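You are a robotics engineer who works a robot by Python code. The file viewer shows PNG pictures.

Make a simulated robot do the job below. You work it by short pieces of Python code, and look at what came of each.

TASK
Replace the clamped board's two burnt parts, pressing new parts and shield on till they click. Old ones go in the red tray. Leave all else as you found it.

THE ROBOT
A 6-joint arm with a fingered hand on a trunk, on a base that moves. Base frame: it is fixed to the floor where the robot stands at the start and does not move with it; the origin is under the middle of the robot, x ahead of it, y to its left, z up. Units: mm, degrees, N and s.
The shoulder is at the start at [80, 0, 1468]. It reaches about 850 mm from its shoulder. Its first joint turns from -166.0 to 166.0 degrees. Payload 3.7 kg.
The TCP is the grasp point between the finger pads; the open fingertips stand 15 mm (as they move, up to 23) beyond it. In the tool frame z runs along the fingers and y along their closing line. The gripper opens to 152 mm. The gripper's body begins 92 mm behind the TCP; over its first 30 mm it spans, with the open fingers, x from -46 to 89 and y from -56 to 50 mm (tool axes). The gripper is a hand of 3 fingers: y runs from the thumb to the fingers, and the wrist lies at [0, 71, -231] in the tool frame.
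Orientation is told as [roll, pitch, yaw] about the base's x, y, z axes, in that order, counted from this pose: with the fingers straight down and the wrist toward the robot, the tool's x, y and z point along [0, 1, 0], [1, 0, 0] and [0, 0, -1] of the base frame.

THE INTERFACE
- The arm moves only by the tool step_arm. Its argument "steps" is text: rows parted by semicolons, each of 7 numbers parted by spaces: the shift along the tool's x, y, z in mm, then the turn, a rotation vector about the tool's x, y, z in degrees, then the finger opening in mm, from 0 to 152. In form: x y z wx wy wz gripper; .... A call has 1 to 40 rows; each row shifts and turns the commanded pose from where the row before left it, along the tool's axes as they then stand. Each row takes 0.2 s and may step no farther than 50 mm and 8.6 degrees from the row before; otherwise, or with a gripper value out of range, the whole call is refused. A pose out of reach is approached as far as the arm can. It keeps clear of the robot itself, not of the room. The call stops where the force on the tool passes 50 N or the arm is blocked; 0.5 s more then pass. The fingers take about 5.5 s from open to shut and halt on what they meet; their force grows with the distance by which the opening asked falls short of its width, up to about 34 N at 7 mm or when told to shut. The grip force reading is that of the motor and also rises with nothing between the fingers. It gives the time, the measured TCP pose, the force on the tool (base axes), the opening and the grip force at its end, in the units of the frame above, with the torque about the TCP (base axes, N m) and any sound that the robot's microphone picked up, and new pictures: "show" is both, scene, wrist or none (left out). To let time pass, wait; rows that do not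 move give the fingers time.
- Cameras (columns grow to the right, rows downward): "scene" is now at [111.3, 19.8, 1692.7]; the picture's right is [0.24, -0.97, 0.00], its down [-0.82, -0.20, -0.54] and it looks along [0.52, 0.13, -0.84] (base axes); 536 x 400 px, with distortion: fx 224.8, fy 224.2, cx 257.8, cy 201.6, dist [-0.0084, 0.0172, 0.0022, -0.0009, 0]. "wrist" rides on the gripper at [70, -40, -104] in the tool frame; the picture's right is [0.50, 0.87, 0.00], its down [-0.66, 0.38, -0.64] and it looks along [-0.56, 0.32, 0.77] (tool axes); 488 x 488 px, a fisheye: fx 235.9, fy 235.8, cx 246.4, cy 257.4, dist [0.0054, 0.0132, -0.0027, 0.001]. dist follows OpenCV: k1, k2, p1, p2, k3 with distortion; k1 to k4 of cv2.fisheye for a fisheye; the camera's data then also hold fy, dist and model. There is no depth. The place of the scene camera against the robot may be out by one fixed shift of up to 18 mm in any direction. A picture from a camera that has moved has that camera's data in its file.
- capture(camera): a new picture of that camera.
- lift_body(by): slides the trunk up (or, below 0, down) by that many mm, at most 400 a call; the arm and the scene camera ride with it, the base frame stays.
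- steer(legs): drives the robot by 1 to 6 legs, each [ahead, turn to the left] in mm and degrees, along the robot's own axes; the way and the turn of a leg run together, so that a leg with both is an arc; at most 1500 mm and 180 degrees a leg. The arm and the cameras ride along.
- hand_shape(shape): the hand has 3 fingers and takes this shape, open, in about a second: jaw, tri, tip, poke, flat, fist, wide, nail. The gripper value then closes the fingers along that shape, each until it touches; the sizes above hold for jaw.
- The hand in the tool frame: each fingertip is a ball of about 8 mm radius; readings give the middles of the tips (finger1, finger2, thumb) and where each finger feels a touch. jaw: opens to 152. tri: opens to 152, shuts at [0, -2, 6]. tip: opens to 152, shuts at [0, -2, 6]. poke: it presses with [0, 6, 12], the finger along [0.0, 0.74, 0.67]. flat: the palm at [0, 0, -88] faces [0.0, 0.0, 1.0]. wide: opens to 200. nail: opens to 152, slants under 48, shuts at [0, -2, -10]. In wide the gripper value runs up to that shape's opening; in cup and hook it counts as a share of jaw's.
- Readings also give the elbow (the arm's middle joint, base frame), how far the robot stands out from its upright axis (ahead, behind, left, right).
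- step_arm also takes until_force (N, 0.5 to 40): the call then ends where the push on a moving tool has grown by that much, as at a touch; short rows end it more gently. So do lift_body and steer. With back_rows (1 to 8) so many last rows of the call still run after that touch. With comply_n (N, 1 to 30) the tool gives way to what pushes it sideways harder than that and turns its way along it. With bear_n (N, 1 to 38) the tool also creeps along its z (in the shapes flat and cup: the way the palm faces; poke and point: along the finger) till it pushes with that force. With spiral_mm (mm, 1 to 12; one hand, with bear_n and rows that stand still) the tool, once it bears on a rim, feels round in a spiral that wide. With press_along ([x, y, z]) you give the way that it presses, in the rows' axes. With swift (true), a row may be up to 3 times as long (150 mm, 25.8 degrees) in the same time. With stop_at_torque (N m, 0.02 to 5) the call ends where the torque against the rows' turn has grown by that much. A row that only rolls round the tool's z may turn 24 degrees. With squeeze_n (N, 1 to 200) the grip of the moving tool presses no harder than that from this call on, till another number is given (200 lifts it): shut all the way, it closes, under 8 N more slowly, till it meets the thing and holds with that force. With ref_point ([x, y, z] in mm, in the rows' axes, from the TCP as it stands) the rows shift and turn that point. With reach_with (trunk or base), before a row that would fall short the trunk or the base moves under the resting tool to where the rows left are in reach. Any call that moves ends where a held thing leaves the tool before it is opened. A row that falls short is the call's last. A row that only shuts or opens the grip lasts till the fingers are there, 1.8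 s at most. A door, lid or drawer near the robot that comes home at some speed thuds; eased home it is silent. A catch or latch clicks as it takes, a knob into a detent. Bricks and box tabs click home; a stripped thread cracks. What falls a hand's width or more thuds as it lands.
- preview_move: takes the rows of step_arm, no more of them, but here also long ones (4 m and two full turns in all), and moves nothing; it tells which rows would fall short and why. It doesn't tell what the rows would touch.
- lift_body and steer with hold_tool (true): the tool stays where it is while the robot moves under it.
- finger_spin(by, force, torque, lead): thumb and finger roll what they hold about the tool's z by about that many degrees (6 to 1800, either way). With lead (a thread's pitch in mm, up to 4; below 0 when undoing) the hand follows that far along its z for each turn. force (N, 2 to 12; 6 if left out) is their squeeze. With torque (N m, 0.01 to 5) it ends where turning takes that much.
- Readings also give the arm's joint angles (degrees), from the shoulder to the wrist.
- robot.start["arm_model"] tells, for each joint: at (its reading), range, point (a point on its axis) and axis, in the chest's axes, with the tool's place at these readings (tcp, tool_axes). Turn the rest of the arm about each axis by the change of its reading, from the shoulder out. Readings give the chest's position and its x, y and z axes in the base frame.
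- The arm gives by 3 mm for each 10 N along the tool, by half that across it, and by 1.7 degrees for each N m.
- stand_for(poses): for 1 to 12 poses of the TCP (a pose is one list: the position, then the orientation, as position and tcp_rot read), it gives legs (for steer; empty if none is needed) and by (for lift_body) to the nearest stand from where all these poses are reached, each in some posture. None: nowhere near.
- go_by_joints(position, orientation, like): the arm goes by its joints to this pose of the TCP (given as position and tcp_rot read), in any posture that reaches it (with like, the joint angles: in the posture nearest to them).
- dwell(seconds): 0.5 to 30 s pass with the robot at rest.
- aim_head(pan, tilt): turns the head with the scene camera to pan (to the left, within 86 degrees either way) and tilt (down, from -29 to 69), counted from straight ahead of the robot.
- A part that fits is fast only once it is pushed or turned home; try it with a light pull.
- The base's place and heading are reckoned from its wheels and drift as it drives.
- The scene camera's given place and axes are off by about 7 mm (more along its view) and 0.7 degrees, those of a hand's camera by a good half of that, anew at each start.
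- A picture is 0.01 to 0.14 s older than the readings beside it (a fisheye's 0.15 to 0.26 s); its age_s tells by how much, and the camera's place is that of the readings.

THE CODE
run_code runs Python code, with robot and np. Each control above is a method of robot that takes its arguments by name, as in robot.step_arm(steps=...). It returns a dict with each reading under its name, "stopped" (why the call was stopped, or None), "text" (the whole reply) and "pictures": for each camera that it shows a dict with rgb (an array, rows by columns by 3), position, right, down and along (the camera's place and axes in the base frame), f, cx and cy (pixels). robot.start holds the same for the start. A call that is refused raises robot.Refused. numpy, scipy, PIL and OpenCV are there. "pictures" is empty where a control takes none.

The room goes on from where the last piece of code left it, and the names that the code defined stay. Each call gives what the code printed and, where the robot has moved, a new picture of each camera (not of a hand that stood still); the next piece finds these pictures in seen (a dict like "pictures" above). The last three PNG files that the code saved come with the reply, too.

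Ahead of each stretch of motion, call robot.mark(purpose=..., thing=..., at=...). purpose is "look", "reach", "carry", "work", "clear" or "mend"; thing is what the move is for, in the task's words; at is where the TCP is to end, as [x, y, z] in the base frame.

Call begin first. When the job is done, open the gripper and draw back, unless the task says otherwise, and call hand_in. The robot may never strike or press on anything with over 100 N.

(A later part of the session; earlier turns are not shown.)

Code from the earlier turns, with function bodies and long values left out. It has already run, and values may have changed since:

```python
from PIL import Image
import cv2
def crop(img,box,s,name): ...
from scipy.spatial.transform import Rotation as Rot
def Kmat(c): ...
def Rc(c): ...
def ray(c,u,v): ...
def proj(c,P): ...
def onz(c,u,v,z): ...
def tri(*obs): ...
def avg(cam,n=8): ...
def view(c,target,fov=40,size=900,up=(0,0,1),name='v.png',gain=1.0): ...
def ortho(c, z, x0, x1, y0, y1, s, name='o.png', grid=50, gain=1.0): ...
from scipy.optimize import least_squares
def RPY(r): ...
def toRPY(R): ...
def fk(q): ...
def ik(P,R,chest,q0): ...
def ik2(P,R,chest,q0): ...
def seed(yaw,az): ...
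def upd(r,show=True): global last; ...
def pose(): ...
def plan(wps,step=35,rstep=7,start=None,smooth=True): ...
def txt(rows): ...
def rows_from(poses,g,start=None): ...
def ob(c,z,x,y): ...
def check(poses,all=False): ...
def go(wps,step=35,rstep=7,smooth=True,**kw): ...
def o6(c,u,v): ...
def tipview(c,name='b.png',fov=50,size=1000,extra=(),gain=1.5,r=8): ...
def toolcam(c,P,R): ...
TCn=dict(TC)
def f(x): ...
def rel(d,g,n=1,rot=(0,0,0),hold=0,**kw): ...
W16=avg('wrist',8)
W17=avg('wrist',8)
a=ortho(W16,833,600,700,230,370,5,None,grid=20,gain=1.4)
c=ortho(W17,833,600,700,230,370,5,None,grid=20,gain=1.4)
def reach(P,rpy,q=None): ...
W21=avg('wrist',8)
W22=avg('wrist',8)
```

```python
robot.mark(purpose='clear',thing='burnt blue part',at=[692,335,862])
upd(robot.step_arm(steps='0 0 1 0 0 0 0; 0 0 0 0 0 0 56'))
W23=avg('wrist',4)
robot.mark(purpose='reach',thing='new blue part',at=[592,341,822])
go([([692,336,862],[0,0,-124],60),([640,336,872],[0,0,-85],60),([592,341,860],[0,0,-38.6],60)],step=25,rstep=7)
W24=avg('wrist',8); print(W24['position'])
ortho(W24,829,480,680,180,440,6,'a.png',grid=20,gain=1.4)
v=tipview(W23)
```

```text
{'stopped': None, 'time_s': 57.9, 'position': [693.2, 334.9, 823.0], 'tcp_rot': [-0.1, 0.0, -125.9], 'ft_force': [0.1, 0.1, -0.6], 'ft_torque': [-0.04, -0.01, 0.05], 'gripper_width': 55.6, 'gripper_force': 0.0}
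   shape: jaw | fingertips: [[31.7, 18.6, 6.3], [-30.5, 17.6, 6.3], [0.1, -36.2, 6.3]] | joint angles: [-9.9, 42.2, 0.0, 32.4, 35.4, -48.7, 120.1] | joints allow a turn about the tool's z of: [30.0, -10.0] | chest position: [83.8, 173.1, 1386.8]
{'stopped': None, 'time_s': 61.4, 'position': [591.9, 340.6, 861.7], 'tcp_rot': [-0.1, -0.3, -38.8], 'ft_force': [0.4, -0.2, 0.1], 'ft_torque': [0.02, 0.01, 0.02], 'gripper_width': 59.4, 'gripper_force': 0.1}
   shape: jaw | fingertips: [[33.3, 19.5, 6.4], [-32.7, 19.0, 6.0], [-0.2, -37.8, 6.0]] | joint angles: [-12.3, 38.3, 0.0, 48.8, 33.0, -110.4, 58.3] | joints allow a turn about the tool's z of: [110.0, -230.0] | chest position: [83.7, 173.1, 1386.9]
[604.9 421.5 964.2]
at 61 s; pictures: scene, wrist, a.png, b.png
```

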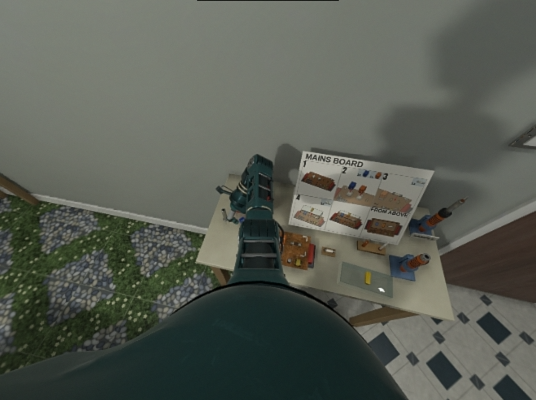

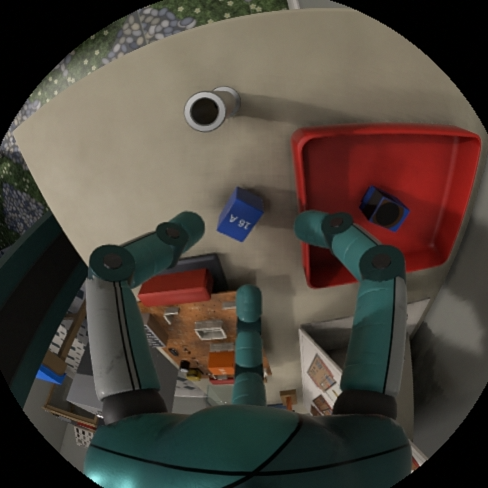

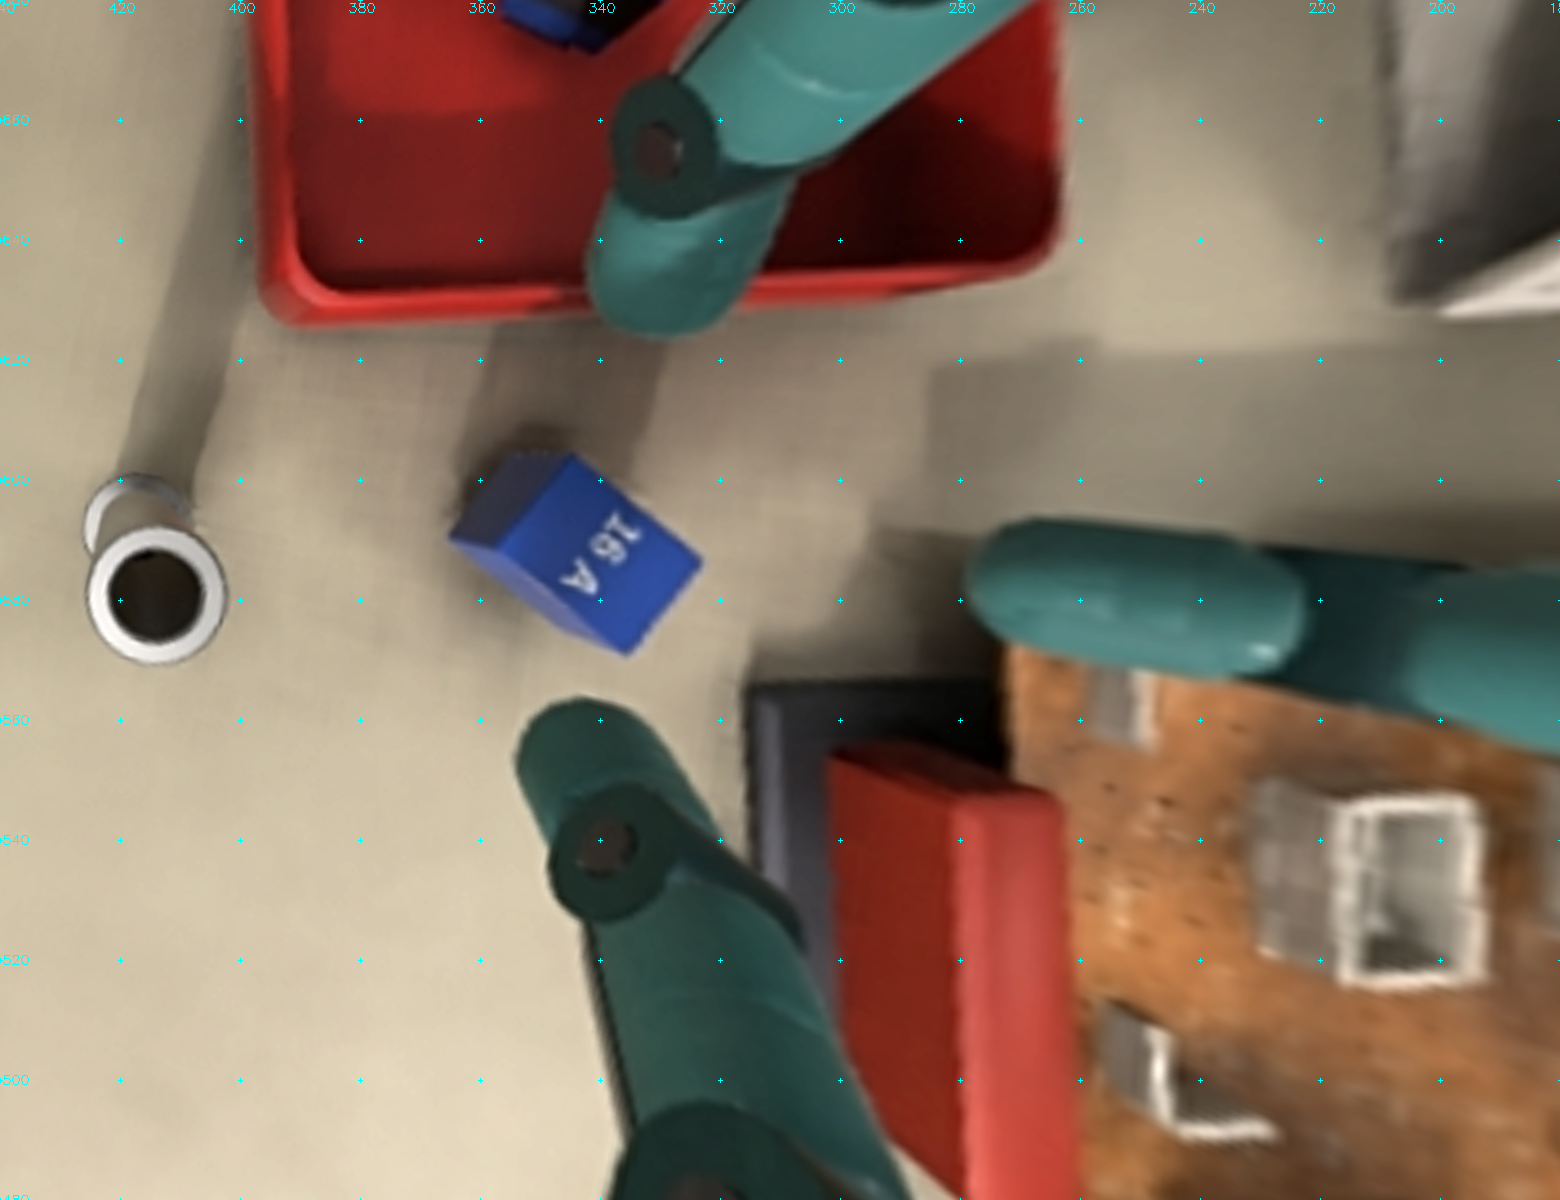

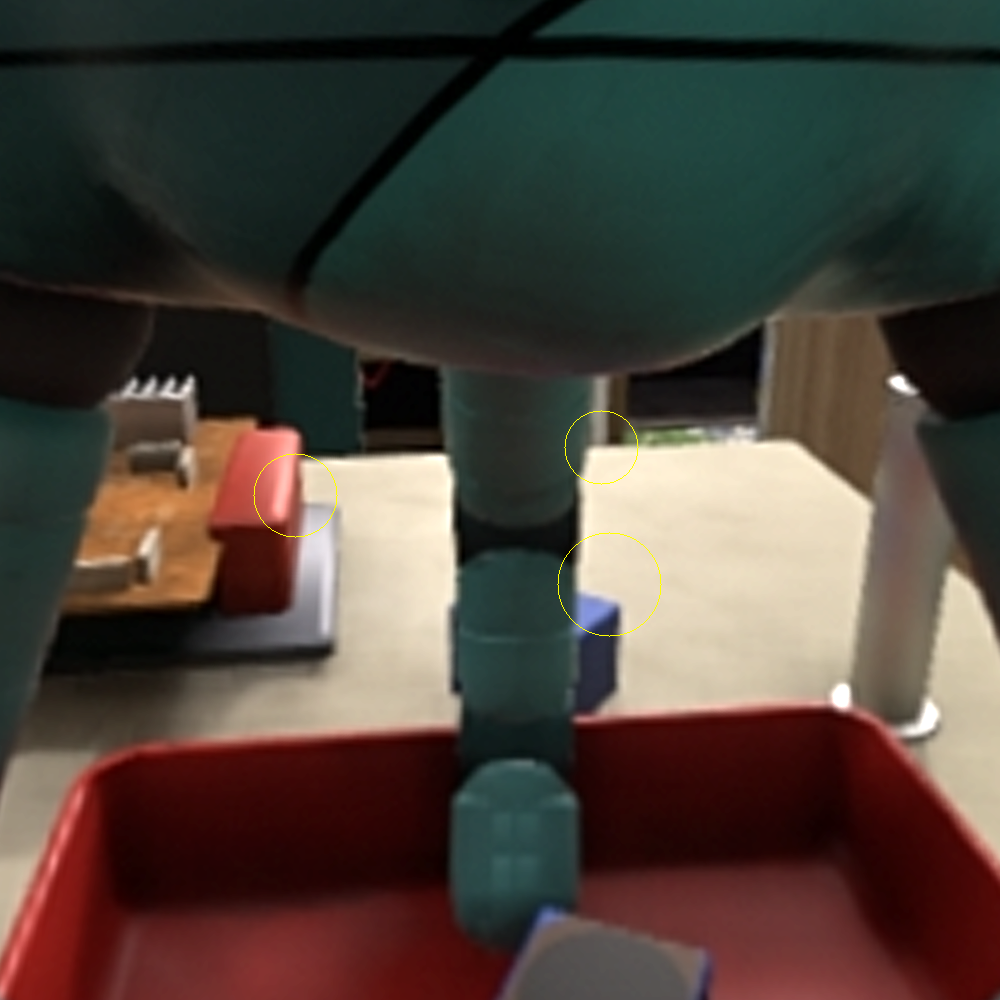

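```python
TCc=dict(TCn); TCc['position']=np.array([73.2,-44.5,-100.])
def onplane(c,u,v,n,d):
    o,r=ray(c,u,v); n=np.array(n); return o+r*(d-o@n)/(r@n)
e1=np.array([.866,.5,0]); n1=np.array([.5,-.866,0])
for name,th,f1 in (('open152',[(106.5,205),(95,261)],[(391,205),(405,261)]),('60',[(173,233),(110,263)],[(337,224),(381,262)]),('48',[(184,238),(122.5,261)],[(320.5,228.5),(370.5,262)]),('shut',[(216,255),(150,268)],[(283,245),(329,273)]),('relay',[(186,240),(123,261)],[(280,244),(323,276)])):
    a=[onplane(TCc,*p,[1,0,0],9.5) for p in th]; b=[onplane(TCc,*p,n1,9.5) for p in f1]
    print(name,'thumb r,z',[(round(-p[1],1),round(p[2],1)) for p in a],'f1',[(round(p@e1,1),round(p[2],1)) for p in b])
def o24(u,v): return ob(W24,829,680-v/6,440-u/6)
def o16(u,v): return ob(W16,858,610-v/8,380-u/8)
for a,b in (((572,454),(385,103)),((704,562),(527,218)),((627,656),(446,322)),((497,548),(305,205))): print(tri(o24(*a),o16(*b)))
ortho(W24,829,550,650,290,400,10,'a.png',grid=10,gain=1.5);
```

```text
open152 thumb r,z [(np.float64(76.8), np.float64(-19.0)), (np.float64(65.9), np.float64(-49.1))] f1 [(np.float64(75.8), np.float64(-17.6)), (np.float64(65.2), np.float64(-48.7))]
60 thumb r,z [(np.float64(44.5), np.float64(-18.2)), (np.float64(61.0), np.float64(-47.2))] f1 [(np.float64(49.6), np.float64(-14.4)), (np.float64(57.4), np.float64(-44.7))]
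48 thumb r,z [(np.float64(39.2), np.float64(-18.3)), (np.float64(57.4), np.float64(-44.1))] f1 [(np.float64(41.9), np.float64(-12.6)), (np.float64(54.0), np.float64(-42.7))]
shut thumb r,z [(np.float64(23.4), np.float64(-20.4)), (np.float64(47.4), np.float64(-42.1))] f1 [(np.float64(22.7), np.float64(-12.6)), (np.float64(38.3), np.float64(-39.8))]
relay thumb r,z [(np.float64(38.1), np.float64(-19.1)), (np.float64(57.3), np.float64(-44.0))] f1 [(np.float64(21.4), np.float64(-10.9)), (np.float64(35.8), np.float64(-40.0))]
(array([600.1, 345.9, 831.7]), [4.3, 4.3])
(array([582.6, 324.3, 831.9]), [4.0, 4.0])
(array([567.1, 336.3, 831.4]), [4.1, 4.1])
(array([584.7, 357.8, 831.2]), [4.2, 4.2])
at 61 s; pictures: a.png
```

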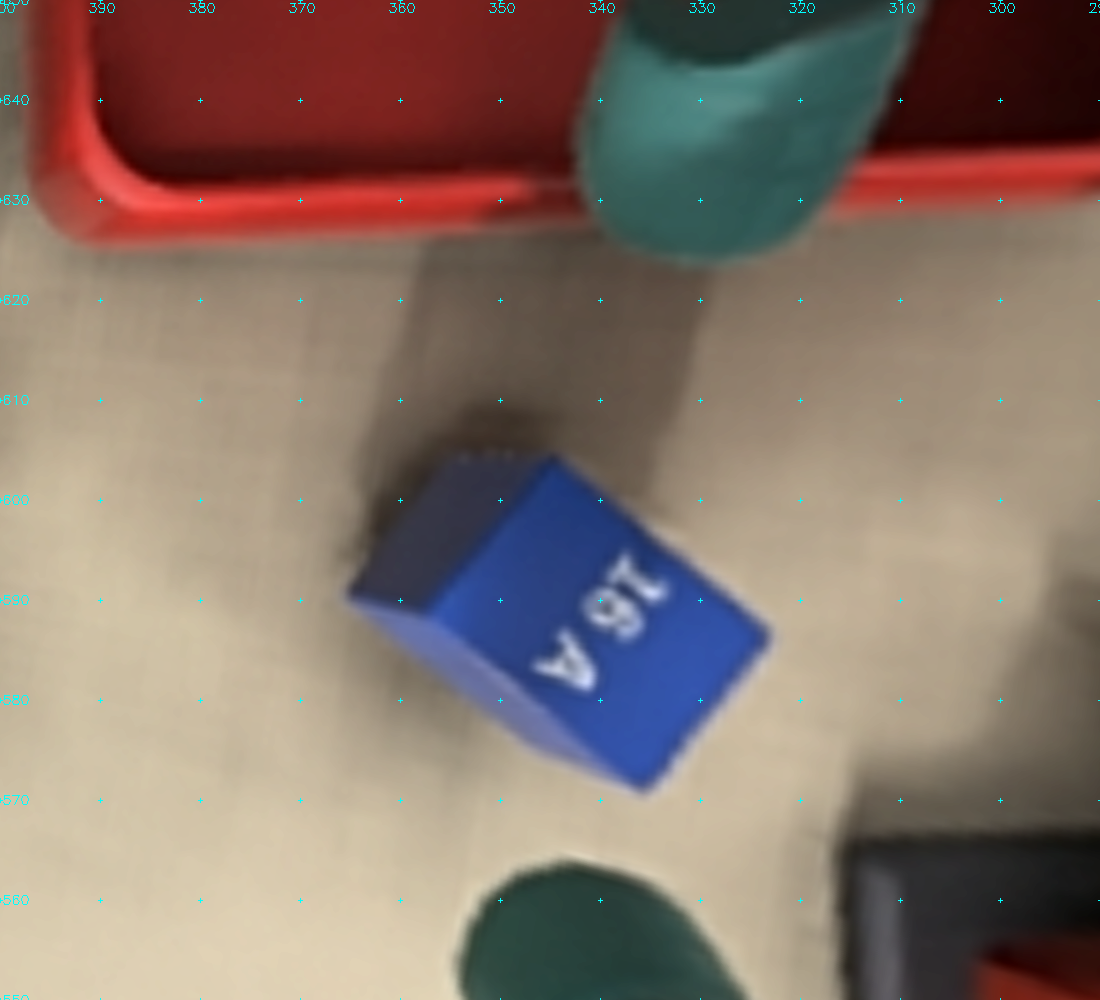

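```python
def tilt(yaw,t): return toRPY(RPY([0,0,yaw])@Rot.from_euler('y',t,degrees=True).as_matrix()).round(2).tolist()
qs=[0,0,0,95,5,-60,165]
for t in (0,-8,8,-12,12):
    print('tilt',t)
    for z in (847,880): reach([513,232,z],tilt(-177.2,t),qs)
    reach([577,330,822],tilt(-128.6,t),qs)
print('yaw 3')
for dz in (0,50,80,92):
    for z in (845,865): reach([547,233,z-dz],[0,0,2.8])
```

```text
tilt 0
     [513, 232, 847] [0.0, 0.0, -177.2] [ -1.  -3. 107.   9. -63. 172.] 35
     [513, 232, 880] [0.0, 0.0, -177.2] [ -0.  -3. 113.   9. -70. 172.] 37
     [577, 330, 822] [0.0, 0.0, -128.6] [-13.  14.  81.  25. -63. 139.] 0
tilt -8
     [513, 232, 847] [-8.0, 0.0, -177.2] [  3.  -3. 106.  16. -63. 172.] 24
     [513, 232, 880] [-8.0, 0.0, -177.2] [  4.  -3. 112.  17. -69. 172.] 29
     [577, 330, 822] [-8.0, 0.0, -128.6] [ -9.  18.  75.  33. -67. 137.] 0
tilt 8
     [513, 232, 847] [8.0, 0.0, -177.2] [ -5.  -3. 107.   2. -64. 172.] 45
     [513, 232, 880] [8.0, 0.0, -177.2] [ -5.  -2. 114.   1. -71. 172.] 45
     [577, 330, 822] [8.0, 0.0, -128.6] [-17.  11.  85.  17. -59. 141.] 0
tilt -12
     [513, 232, 847] [-12.0, 0.0, -177.2] [  5.  -3. 105.  20. -63. 172.] 19
     [513, 232, 880] [-12.0, 0.0, -177.2] [  6.  -3. 112.  20. -69. 172.] 25
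     [577, 330, 822] [-12.0, 0.0, -128.6] [ -8.  20.  71.  36. -69. 136.] 0
tilt 12
     [513, 232, 847] [12.0, 0.0, -177.2] [ -7.  -2. 107.  -2. -65. 172.] 50
     [513, 232, 880] [12.0, 0.0, -177.2] [ -8.  -1. 113.  -3. -72. 172.] 49
     [577, 330, 822] [12.0, 0.0, -128.6] [-19.  10.  86.  13. -56. 142.] 0
yaw 3
     [547, 233, 845] [0, 0, 2.8] [  -6.   47.   21.    3. -115.    5.] 34
     [547, 233, 865] [0, 0, 2.8] [  -6.   52.   14.    3. -115.    5.] 41
     [547, 233, 795] [0, 0, 2.8] [  -6.   34.   40.    3. -115.    5.] 6
     [547, 233, 815] [0, 0, 2.8] [  -6.   39.   33.    3. -115.    5.] 19
     [547, 233, 765] [0, 0, 2.8] [  -6.   37.   28.    3. -105.    5.] 0
     [547, 233, 785] [0, 0, 2.8] [  -6.   33.   41.    3. -114.    5.] 0
     [547, 233, 753] [0, 0, 2.8] [ -6.  43.  14.   3. -96.   4.] 2
     [547, 233, 773] [0, 0, 2.8] [  -6.   35.   34.    3. -109.    5.] 0
at 61 s; pictures: none, as the robot has not moved
```

```python
CAM=np.array([70,-40,-104.])
def cpose(W):
    """TCP pose from the (less noisy) camera pose"""
    Rt=np.array([[0.5,0.8660,0],[-0.6634,0.3830,-0.6428],[-0.5567,0.3214,0.7660]]).T
    R=Rot.from_matrix(Rc(W)@Rt.T).as_matrix(); return W['position']-R@CAM,R
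print(cpose(W24)[0],toRPY(cpose(W24)[1]))
rp=tilt(-38.8,10); Rg=RPY(rp)
Pg=np.array([587.5,340.1,819])-Rg@(np.array([-71.4,38.2,105])+CAM); print(Pg,rp)
reach(Pg.round(1).tolist(),rp); reach([530,219,850],tilt(-87.2,10)); reach([530,219,880],tilt(-87.2,10)); reach([570,300,880],tilt(-55,10))
robot.mark(purpose='reach',thing='new blue part',at=Pg.round(1).tolist())
go([(Pg+[0,0,26],rp,41)],step=8,rstep=4)
W25=avg('wrist',8); print(W25['position'],cpose(W25)[0])
ortho(W25,829,550,650,290,400,10,'a.png',grid=10,gain=1.5);
```

```text
[592.29 341.18 860.73] [ -0.28  -0.28 -38.8 ]
[589.66 339.91 820.23] [10.0, 0.0, -38.8]
     [589.7, 339.9, 820.2] [10.0, 0.0, -38.8] [  -9.   32.   51.   36. -102.   48.] 0
     [530, 219, 850] [10.0, 0.0, -87.2] [  7.   6.  98.  41. -98.  86.] 0
     [530, 219, 880] [10.0, 0.0, -87.2] [   7.    6.  103.   42. -102.   91.] 0
     [570, 300, 880] [10.0, 0.0, -55.0] [  -4.   21.   83.   42. -111.   71.] 0
{'stopped': None, 'time_s': 62.7, 'position': [589.8, 339.9, 844.8], 'tcp_rot': [9.9, 0.2, -38.8], 'ft_force': [-0.5, 0.0, 0.9], 'ft_torque': [0.02, -0.02, 0.0], 'gripper_width': 40.4, 'gripper_force': 0.1}
   shape: jaw | fingertips: [[24.6, 14.1, 6.3], [-23.8, 14.3, 5.9], [-0.4, -28.6, 5.8]] | joint angles: [-9.1, 30.8, 0.0, 58.4, 37.5, -107.6, 51.9] | joints allow a turn about the tool's z of: [110.0, -30.0] | chest position: [83.8, 173.2, 1386.9]
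[592.2 405.4 958.9] [591.13 340.73 844.3 ]
at 63 s; pictures: scene, wrist, a.png
```

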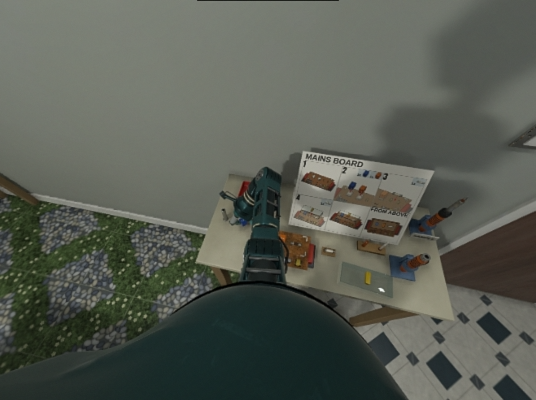

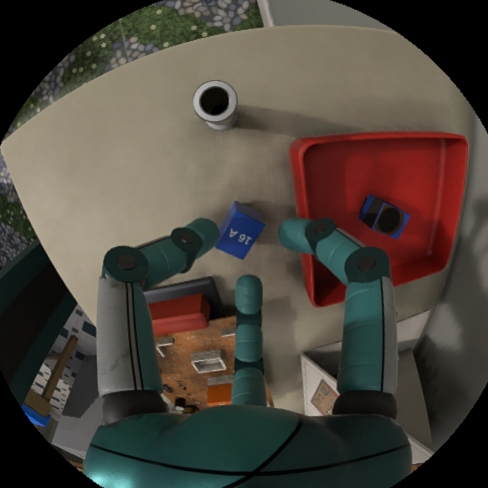

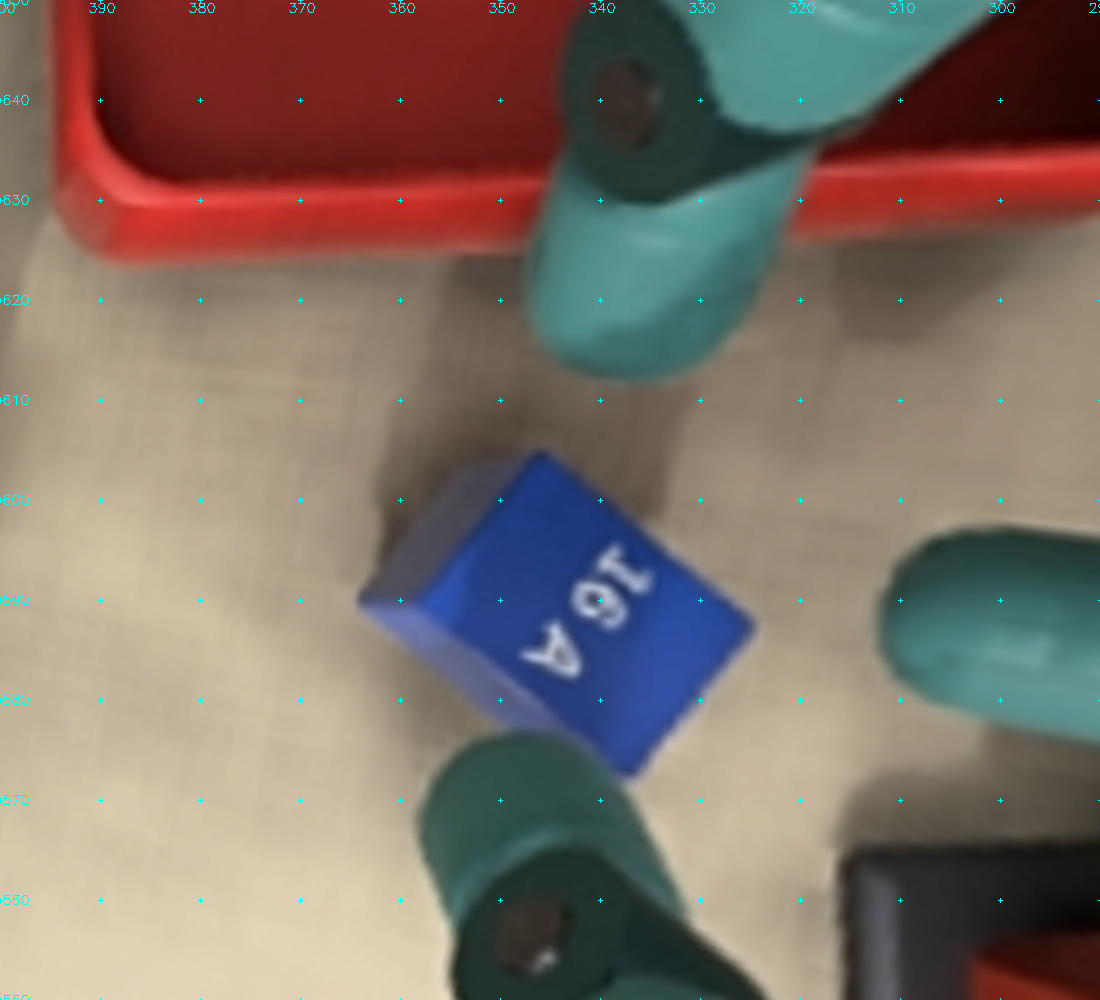

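```python
P,R=pose()
rows=[np.r_[R.T@np.array([-1.8,0.6,-3]),0,0,0,41]]+[np.r_[R.T@np.array([0,0,-5.4]),0,0,0,41]]*4
upd(robot.step_arm(steps=txt(rows),until_force=2))
W26=avg('wrist',8); print(W26['position'],cpose(W26)[0])
ortho(W26,829,550,650,290,400,10,'a.png',grid=10,gain=1.5);v=tipview(W26)
```

```text
{'stopped': "stopped in row 5: the force on the tool changed by as much as was asked; the commanded pose now lies on the row's line, as far along as the tool got", 'time_s': 64.6, 'position': [587.2, 342.8, 822.5], 'tcp_rot': [9.9, 0.2, -38.8], 'ft_force': [-0.9, -0.3, 0.5], 'ft_torque': [-0.02, 0.0, -0.01], 'gripper_width': 40.4, 'gripper_force': 0.1}
   shape: jaw | fingertips: [[24.6, 14.1, 6.3], [-23.8, 14.3, 5.9], [-0.4, -28.6, 5.8]] | touch: [[39.8, 26.4, -1.2], -, -] | joint angles: [-9.3, 31.1, 0.0, 52.6, 36.6, -103.3, 48.7] | joints allow a turn about the tool's z of: [110.0, -230.0] | chest position: [83.5, 173.1, 1386.8] | stopped in row 5: the force on the tool changed by as much as was asked; the commanded pose now lies on the row's line, as far along as the tool got
[587.1 406.1 934.9] [586.08 341.58 820.22]
at 65 s; pictures: scene, wrist, a.png, b.png
```

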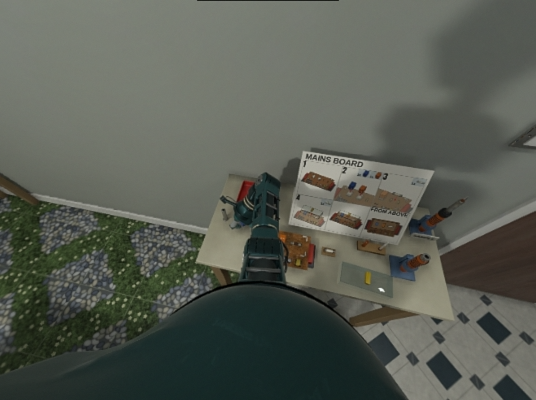

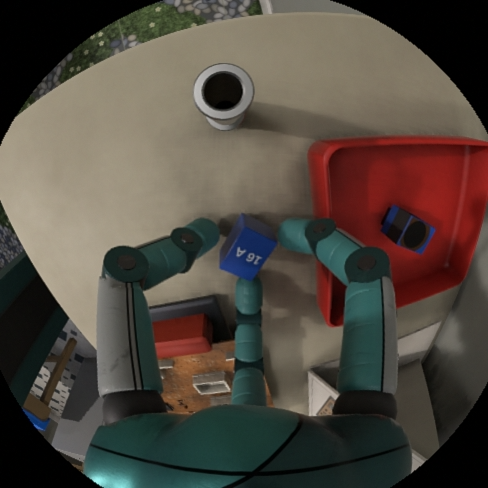

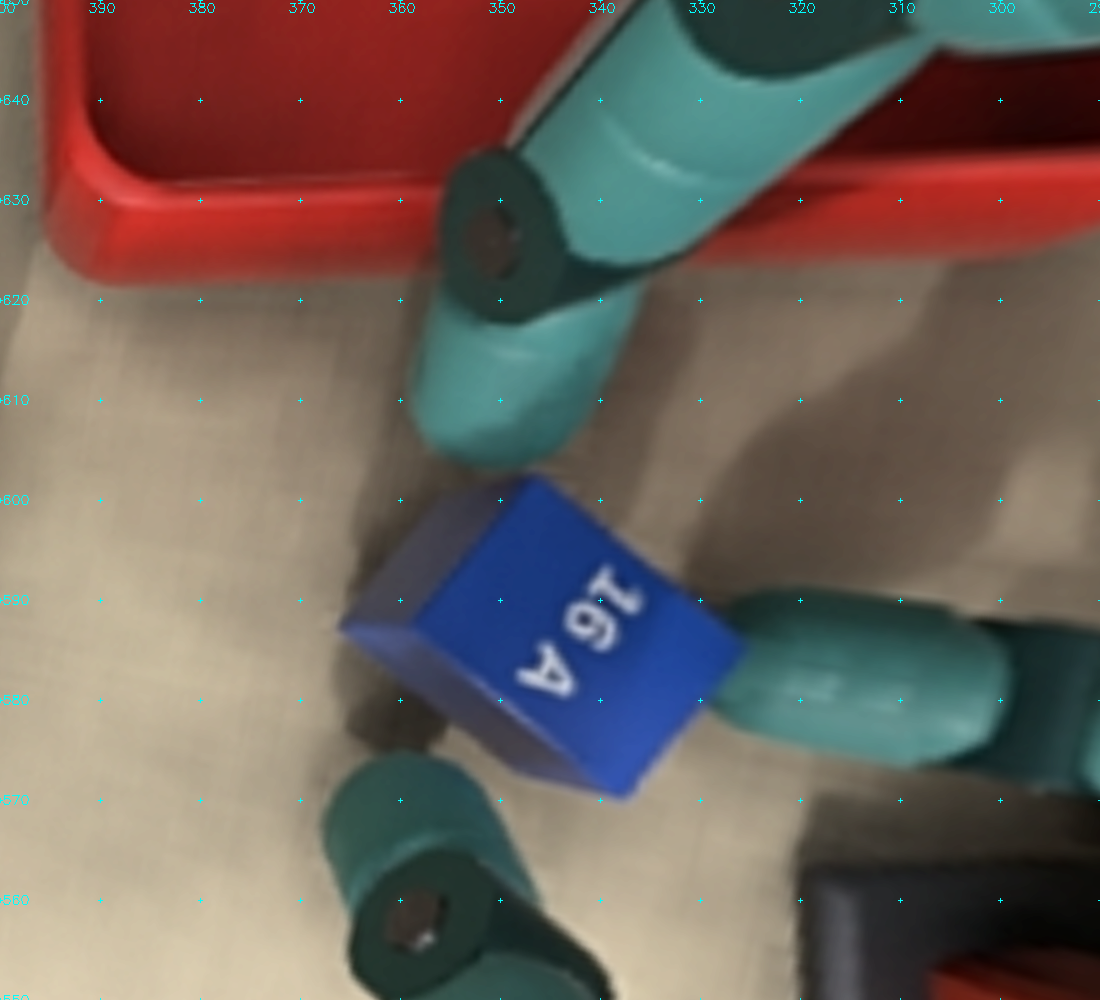

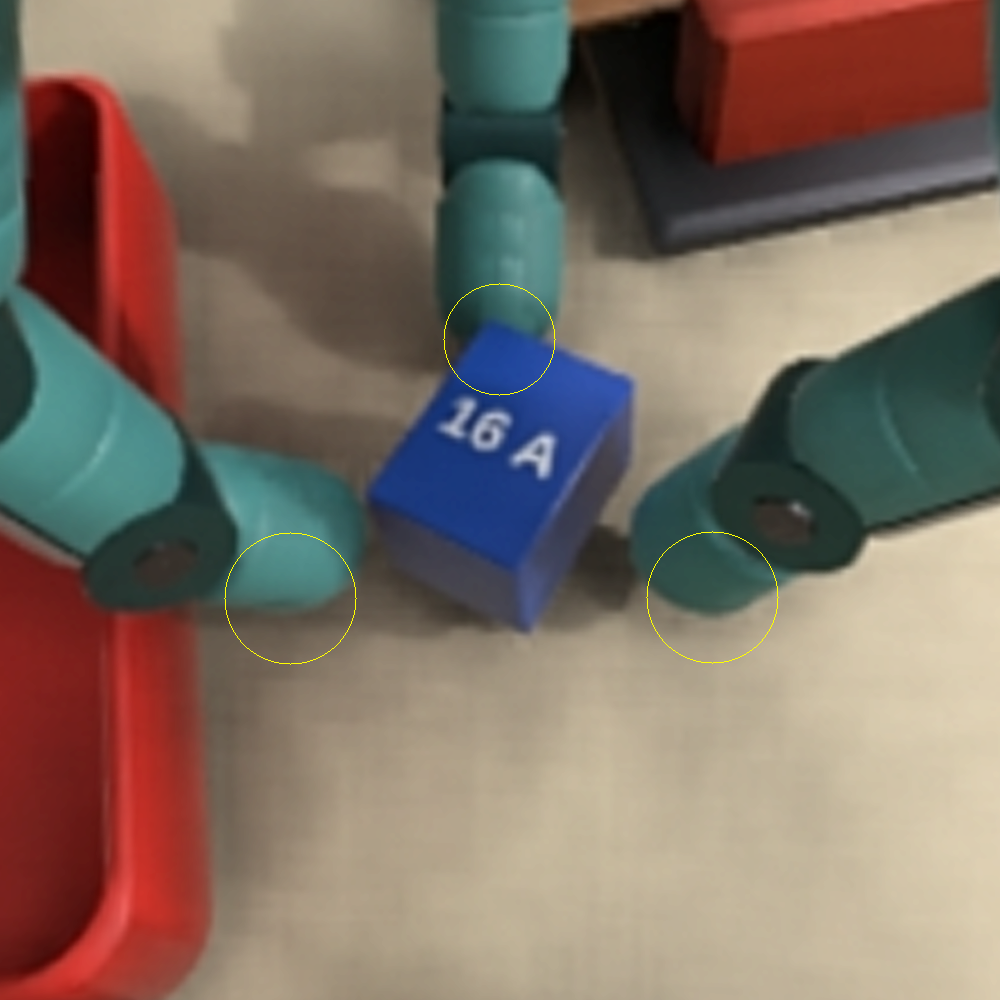

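```python
P,R=pose(); ex=np.array([.627,.779,0]); ey=np.array([.779,-.627,0])
rows=[[0,0,0,0,0,0,36]]+[np.r_[R.T@(a*ex+b*ey+[0,0,c]),0,0,0,0] for a,b,c in ((1.8,0,0),(1.0,1.2,-0.5),(0,1.3,-0.5),(0,1.2,0))]+[[0]*7]*3
upd(robot.step_arm(steps=txt(rows),squeeze_n=24))
W27=avg('wrist',8); print(W27['position'],cpose(W27)[0])
ortho(W27,829,550,650,290,400,10,'a.png',grid=10,gain=1.5);v=tipview(W27)
```

```text
{'stopped': None, 'time_s': 66.9, 'position': [590.8, 340.9, 821.3], 'tcp_rot': [9.9, 0.3, -38.8], 'ft_force': [-1.3, 0.2, 1.5], 'ft_torque': [0.02, 0.01, 0.03], 'gripper_width': 28.0, 'gripper_force': 22.3}
   mean force: [-0.22, 0.14, 1.96] | shape: jaw | fingertips: [[15.4, 8.1, 3.8], [-10.6, 6.4, 2.6], [0.4, -18.0, 3.7]] | touch: [[12.0, 3.6, 4.6], [-5.5, 2.5, 3.3], [1.7, -14.7, 4.6]] | joint angles: [-9.1, 32.6, 0.0, 49.7, 36.4, -102.3, 47.7] | joints allow a turn about the tool's z of: [110.0, -230.0] | chest position: [83.4, 173.0, 1386.9]
[593.5 405.4 935.5] [592.38 340.93 820.79]
at 67 s; pictures: scene, wrist, a.png, b.png
```

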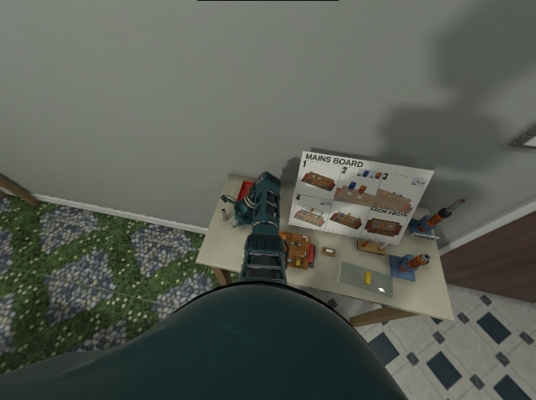

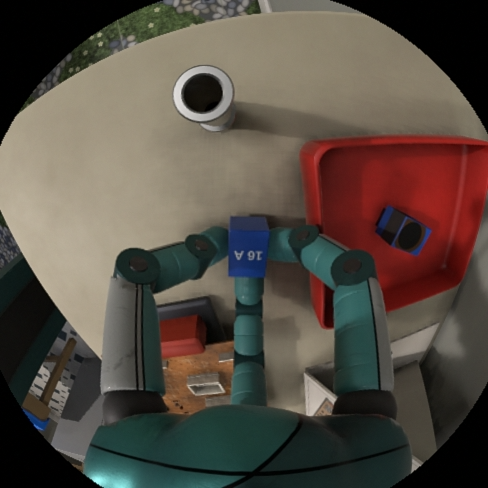

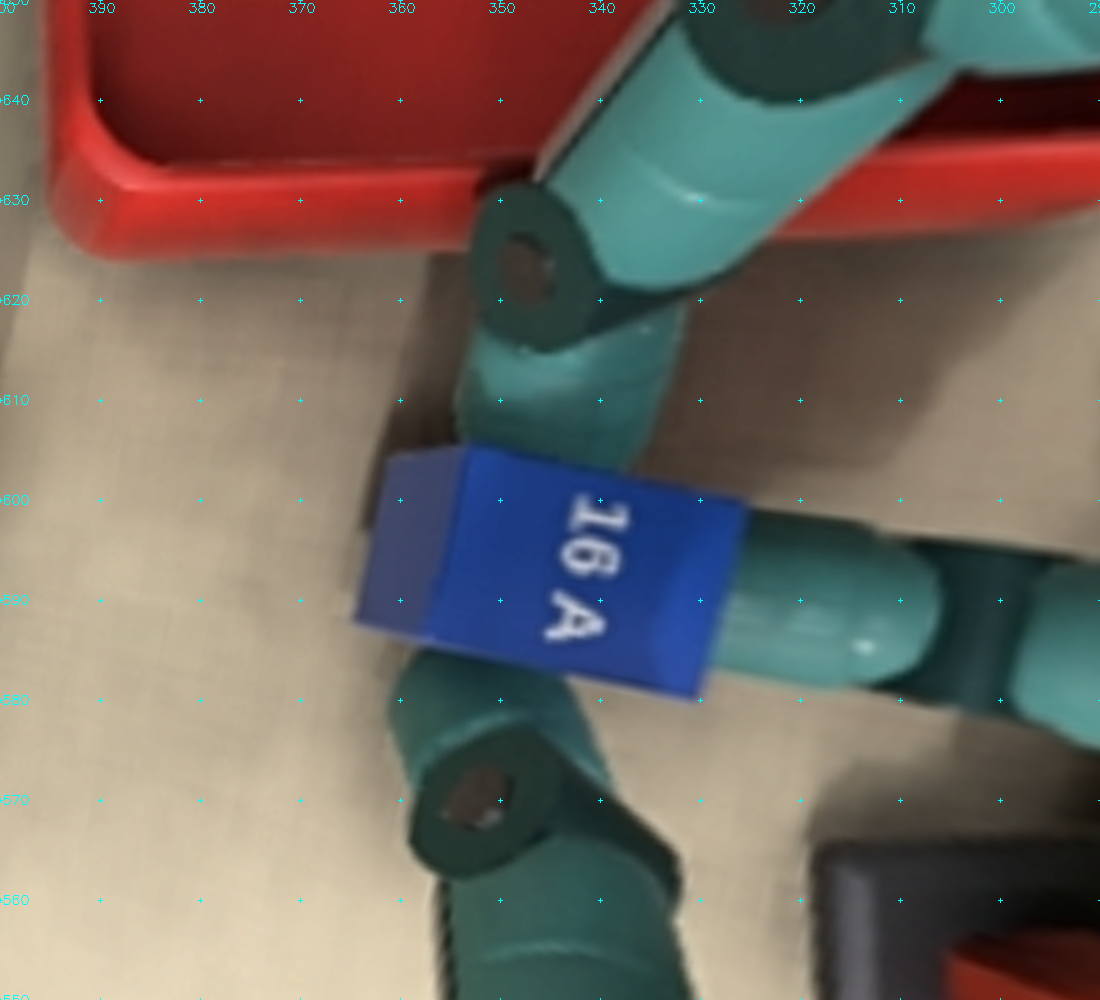

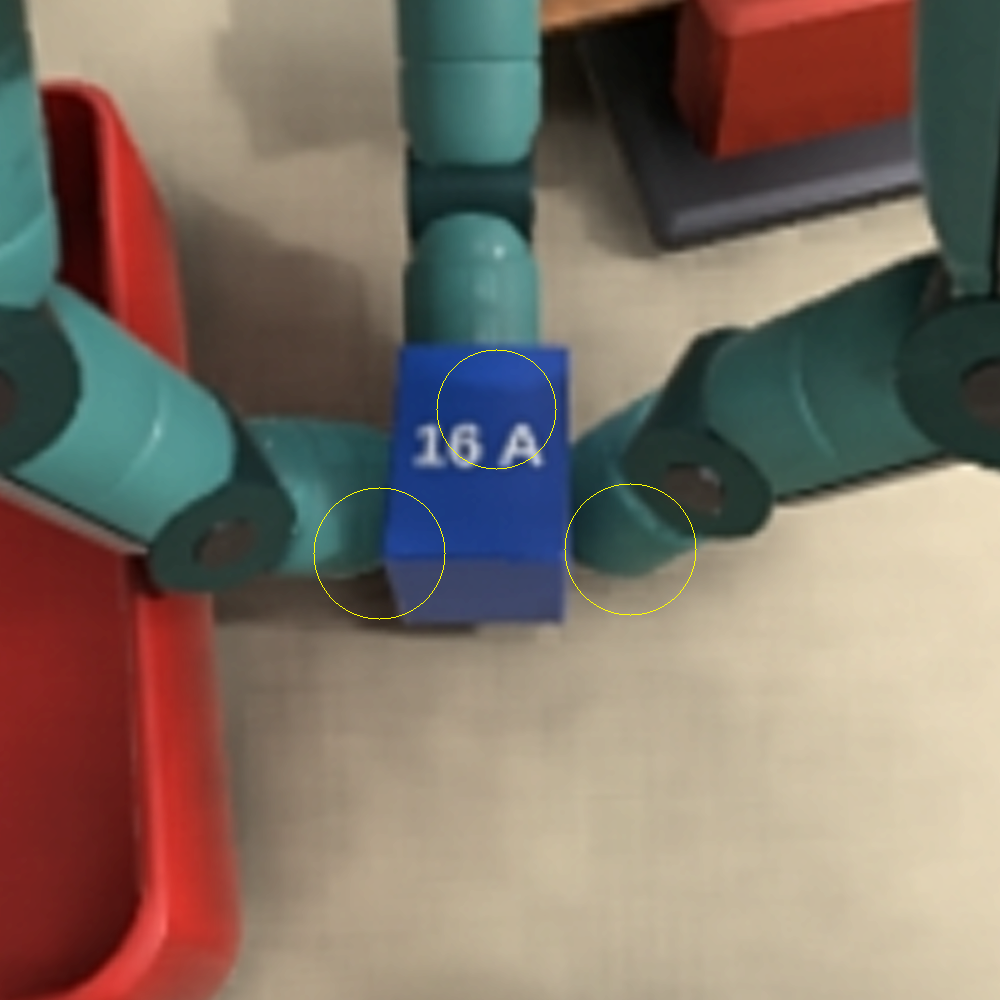

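```python
from scipy.ndimage import map_coordinates
def samp(img,uv):
    return np.stack([map_coordinates(img[...,k].astype(float),[uv[...,1],uv[...,0]],order=3,mode='nearest') for k in range(3)],-1)
def edgefit(W,edges_fn,x0,prior=None,iters=(2.5,1.5,1.2),name='a.png',fov=24,n=9,gain=1.6):
    x=np.array(x0,float)
    for rng in iters:
        obs=[]
        E=edges_fn(x); U=[];N=[];I=[]
        for i,(a,b,t0,t1) in enumerate(E):
            for t in np.linspace(t0,t1,n):
                u=proj(W,a+(b-a)*t); d=proj(W,a+(b-a)*(t+.01))-u; d/=np.linalg.norm(d); U.append(u);N.append([-d[1],d[0]]);I.append((i,t))
        U=np.array(U);N=np.array(N); s=np.arange(-rng-.5,rng+.51,.1)
        C=samp(W['rgb'],U[:,None]+s[None,:,None]*N[:,None]); G=np.linalg.norm(C[:,10:]-C[:,:-10],axis=-1); k=G.argmax(1)
        ok=(k>0)&(k<G.shape[1]-1); Q=U+s[5:-5][k][:,None]*N
        def f(x):
            E=edges_fn(x); Pp=proj(W,np.array([E[i][0]+(E[i][1]-E[i][0])*t for i,t in I]))
            r=((Pp-Q)*N).sum(1)[ok]
            return np.r_[r,prior(x)] if prior else r
        r=least_squares(f,x,loss='soft_l1',f_scale=0.25); x=r.x
    if name:
        E=edges_fn(x); v=view(W,np.mean([e[0] for e in E],0),fov=fov,size=700,name=None,gain=gain); im=v['rgb'].copy()
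        for a,b,t0,t1 in E: cv2.line(im,tuple(proj(v,a+(b-a)*t0).round().astype(int)),tuple(proj(v,a+(b-a)*t1).round().astype(int)),(255,255,0),1)
        Image.fromarray(im).save(name)
    return x,float(np.sqrt(np.mean(r.fun**2))),int(ok.sum())
def boxpts(x,dims):
    R=Rot.from_rotvec(np.radians([x[3],x[4],0])).as_matrix()@Rot.from_euler('z',x[5],degrees=True).as_matrix()
    return lambda i,j,k: x[:3]+R@np.array([i*dims[0]/2,j*dims[1]/2,-k*dims[2]])
def box_edges(x,dims,side=True):
    c=boxpts(x,dims)
    E=[(c(1,-1,0),c(-1,-1,0)),(c(-1,-1,0),c(-1,1,0)),(c(1,1,0),c(1,-1,0)),(c(1,1,1),c(1,-1,1)),(c(1,-1,0),c(1,-1,1)),(c(-1,1,0),c(1,1,0)),(c(1,1,0),c(1,1,1))]
    if side: E+=[(c(1,1,1),c(-1,1,1)),(c(-1,1,0),c(-1,1,1))]
    return [(a,b,.12,.88) for a,b in E]
for W,x0,nm in ((W24,[587.5,340.1,829,0,0,51],'a.png'),(W25,[588.4,341.3,829,0,0,51],None),(W26,[586.2,342.1,829,0,0,51],'b.png'),(W17,[526.2,223.9,855.7,0,0,2.8],None),(W16,[526.2,225,855.7,0,0,2.8],None)):
    print(edgefit(W,lambda x:box_edges(x,[28,x[6],x[7]]),x0+[20,22],prior=lambda x:x[3:5]*3,name=nm))
print(edgefit(W27,lambda x:box_edges(x,[28,20,22],False),[592.9,341.7,829,0,0,79],name='c.png'))
```

```text
(array([587.55, 340.11, 829.5 ,   0.02,  -0.01,  51.13,  20.55,  21.41]), 0.3329595786838443, 78)
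(array([588.59, 340.76, 828.  ,   0.01,   0.05,  52.04,  20.07,  21.  ]), 0.3763432438406687, 74)
(array([586.43, 341.42, 827.78,  -0.03,  -0.04,  50.76,  20.28,  20.1 ]), 0.43931813415032084, 80)
(array([527.95, 224.49, 857.09,  -0.41,  -0.09,   2.85,  21.47,  21.88]), 0.4610779309527911, 75)
(array([527.87, 226.06, 858.79,  -0.28,  -0.06,   2.54,  20.87,  21.32]), 0.3724115274188059, 74)
(array([592.65, 342.45, 830.46,  -1.6 ,  -3.25,  77.69]), 0.36947190257980844, 54)
at 67 s; pictures: a.png, b.png, c.png
```

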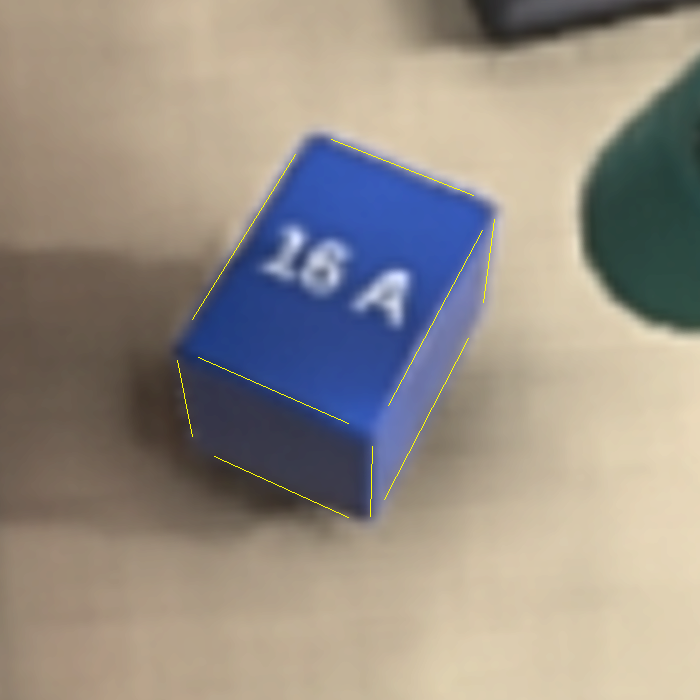

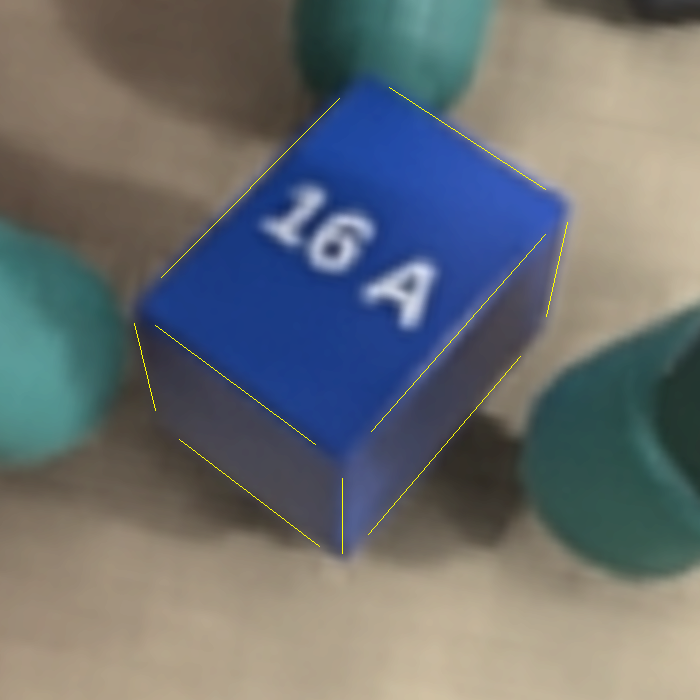

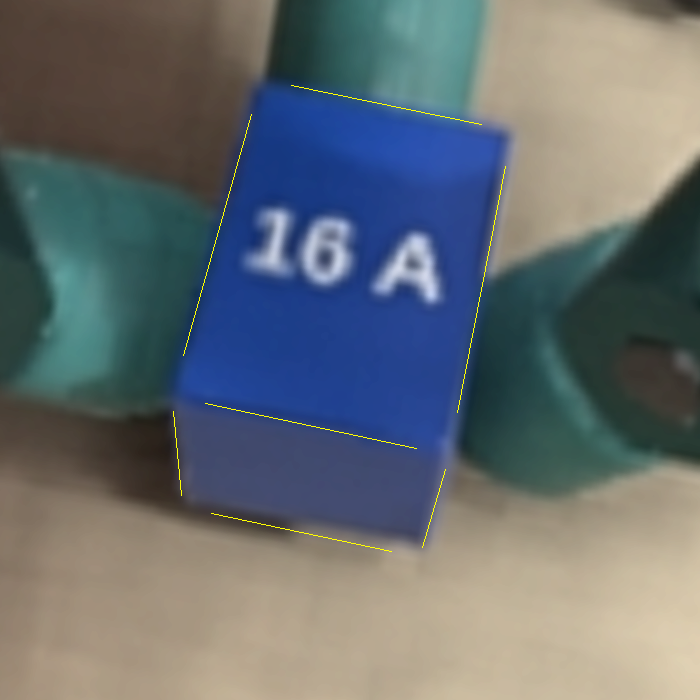

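```python
DIM=[28,20.3,21]
x,rms,n_=edgefit(W27,lambda x:box_edges(x,DIM,False),[592.9,341.7,829,0,0,79],name=None); print(x,rms)
def xR(x): return Rot.from_rotvec(np.radians([x[3],x[4],0])).as_matrix()@Rot.from_euler('z',x[5],degrees=True).as_matrix()
def inhand(W,x):
    P,R=cpose(W); return R.T@(x[:3]-P),R.T@xR(x)
def place(ih,xt):
    R=xR(xt)@ih[1].T; return np.array(xt[:3])-R@ih[0],toRPY(R)
def predict(W,ih):
    P,R=cpose(W); Ro=R@ih[1]; z=Ro[:,2]; ax=np.cross([0,0,1],z); rv=ax/max(np.linalg.norm(ax),1e-9)*np.arccos(z[2]); Rz=Rot.from_rotvec(-rv).as_matrix()@Ro
    return np.r_[P+R@ih[0],np.degrees(rv[:2]),np.degrees(np.arctan2(Rz[1,0],Rz[0,0]))]
ih=inhand(W27,x); print(ih[0])
Pt,rt=place(ih,[528.5,227.5,878,0,0,2.8]); print(Pt,rt)
P,R=pose()
robot.mark(purpose='carry',thing='new blue part',at=(Pt-[0,0,20]).round(1).tolist())
go([(P+[-3,0,36],toRPY(R),0),(P+[-18,-30,58],[9,0,-58],0),(Pt+[5,15,8],rt+[0,0,6],0),(Pt,rt,0)],step=16,rstep=6)
W28=avg('wrist',10); print(W28['position'],cpose(W28)[0])
xp=predict(W28,ih); print('pred',xp)
x28=edgefit(W28,lambda x:box_edges(x,DIM,False),xp,name='c.png'); print(x28)
ortho(W28,825,480,600,160,290,10,'a.png',grid=10,gain=1.4);
```

```text
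[592.65 341.83 829.38  -2.61  -3.57  77.88] 0.35697492329025016
[ 2.34 -0.4  -8.31]
[527.8  228.14 869.41] [   9.75    4.68 -113.84]
{'stopped': None, 'time_s': 70.7, 'position': [528.3, 227.0, 869.4], 'tcp_rot': [10.0, 4.5, -113.7], 'ft_force': [0.3, -0.3, 0.7], 'ft_torque': [0.0, -0.01, 0.01], 'gripper_width': 27.9, 'gripper_force': 24.4}
   shape: jaw | fingertips: [[15.4, 8.1, 3.8], [-10.6, 6.4, 2.6], [0.4, -18.0, 3.7]] | touch: [[12.0, 4.2, 2.9], [-5.0, 3.0, 2.8], [1.0, -15.4, 4.0]] | joint angles: [4.3, -0.4, 0.0, 107.9, 37.6, -81.4, 111.2] | joints allow a turn about the tool's z of: [50.0, -50.0] | chest position: [83.8, 173.1, 1386.9]
[587.9 235.9 985.3] [528.71 228.08 868.03]
pred [529.4  227.48 876.63  -0.29  -0.07   2.85]
(array([528.54, 227.05, 875.92,   1.86,  -1.84,   2.89]), 0.33778784775576726, 63)
at 71 s; pictures: scene, wrist, c.png, a.png
```

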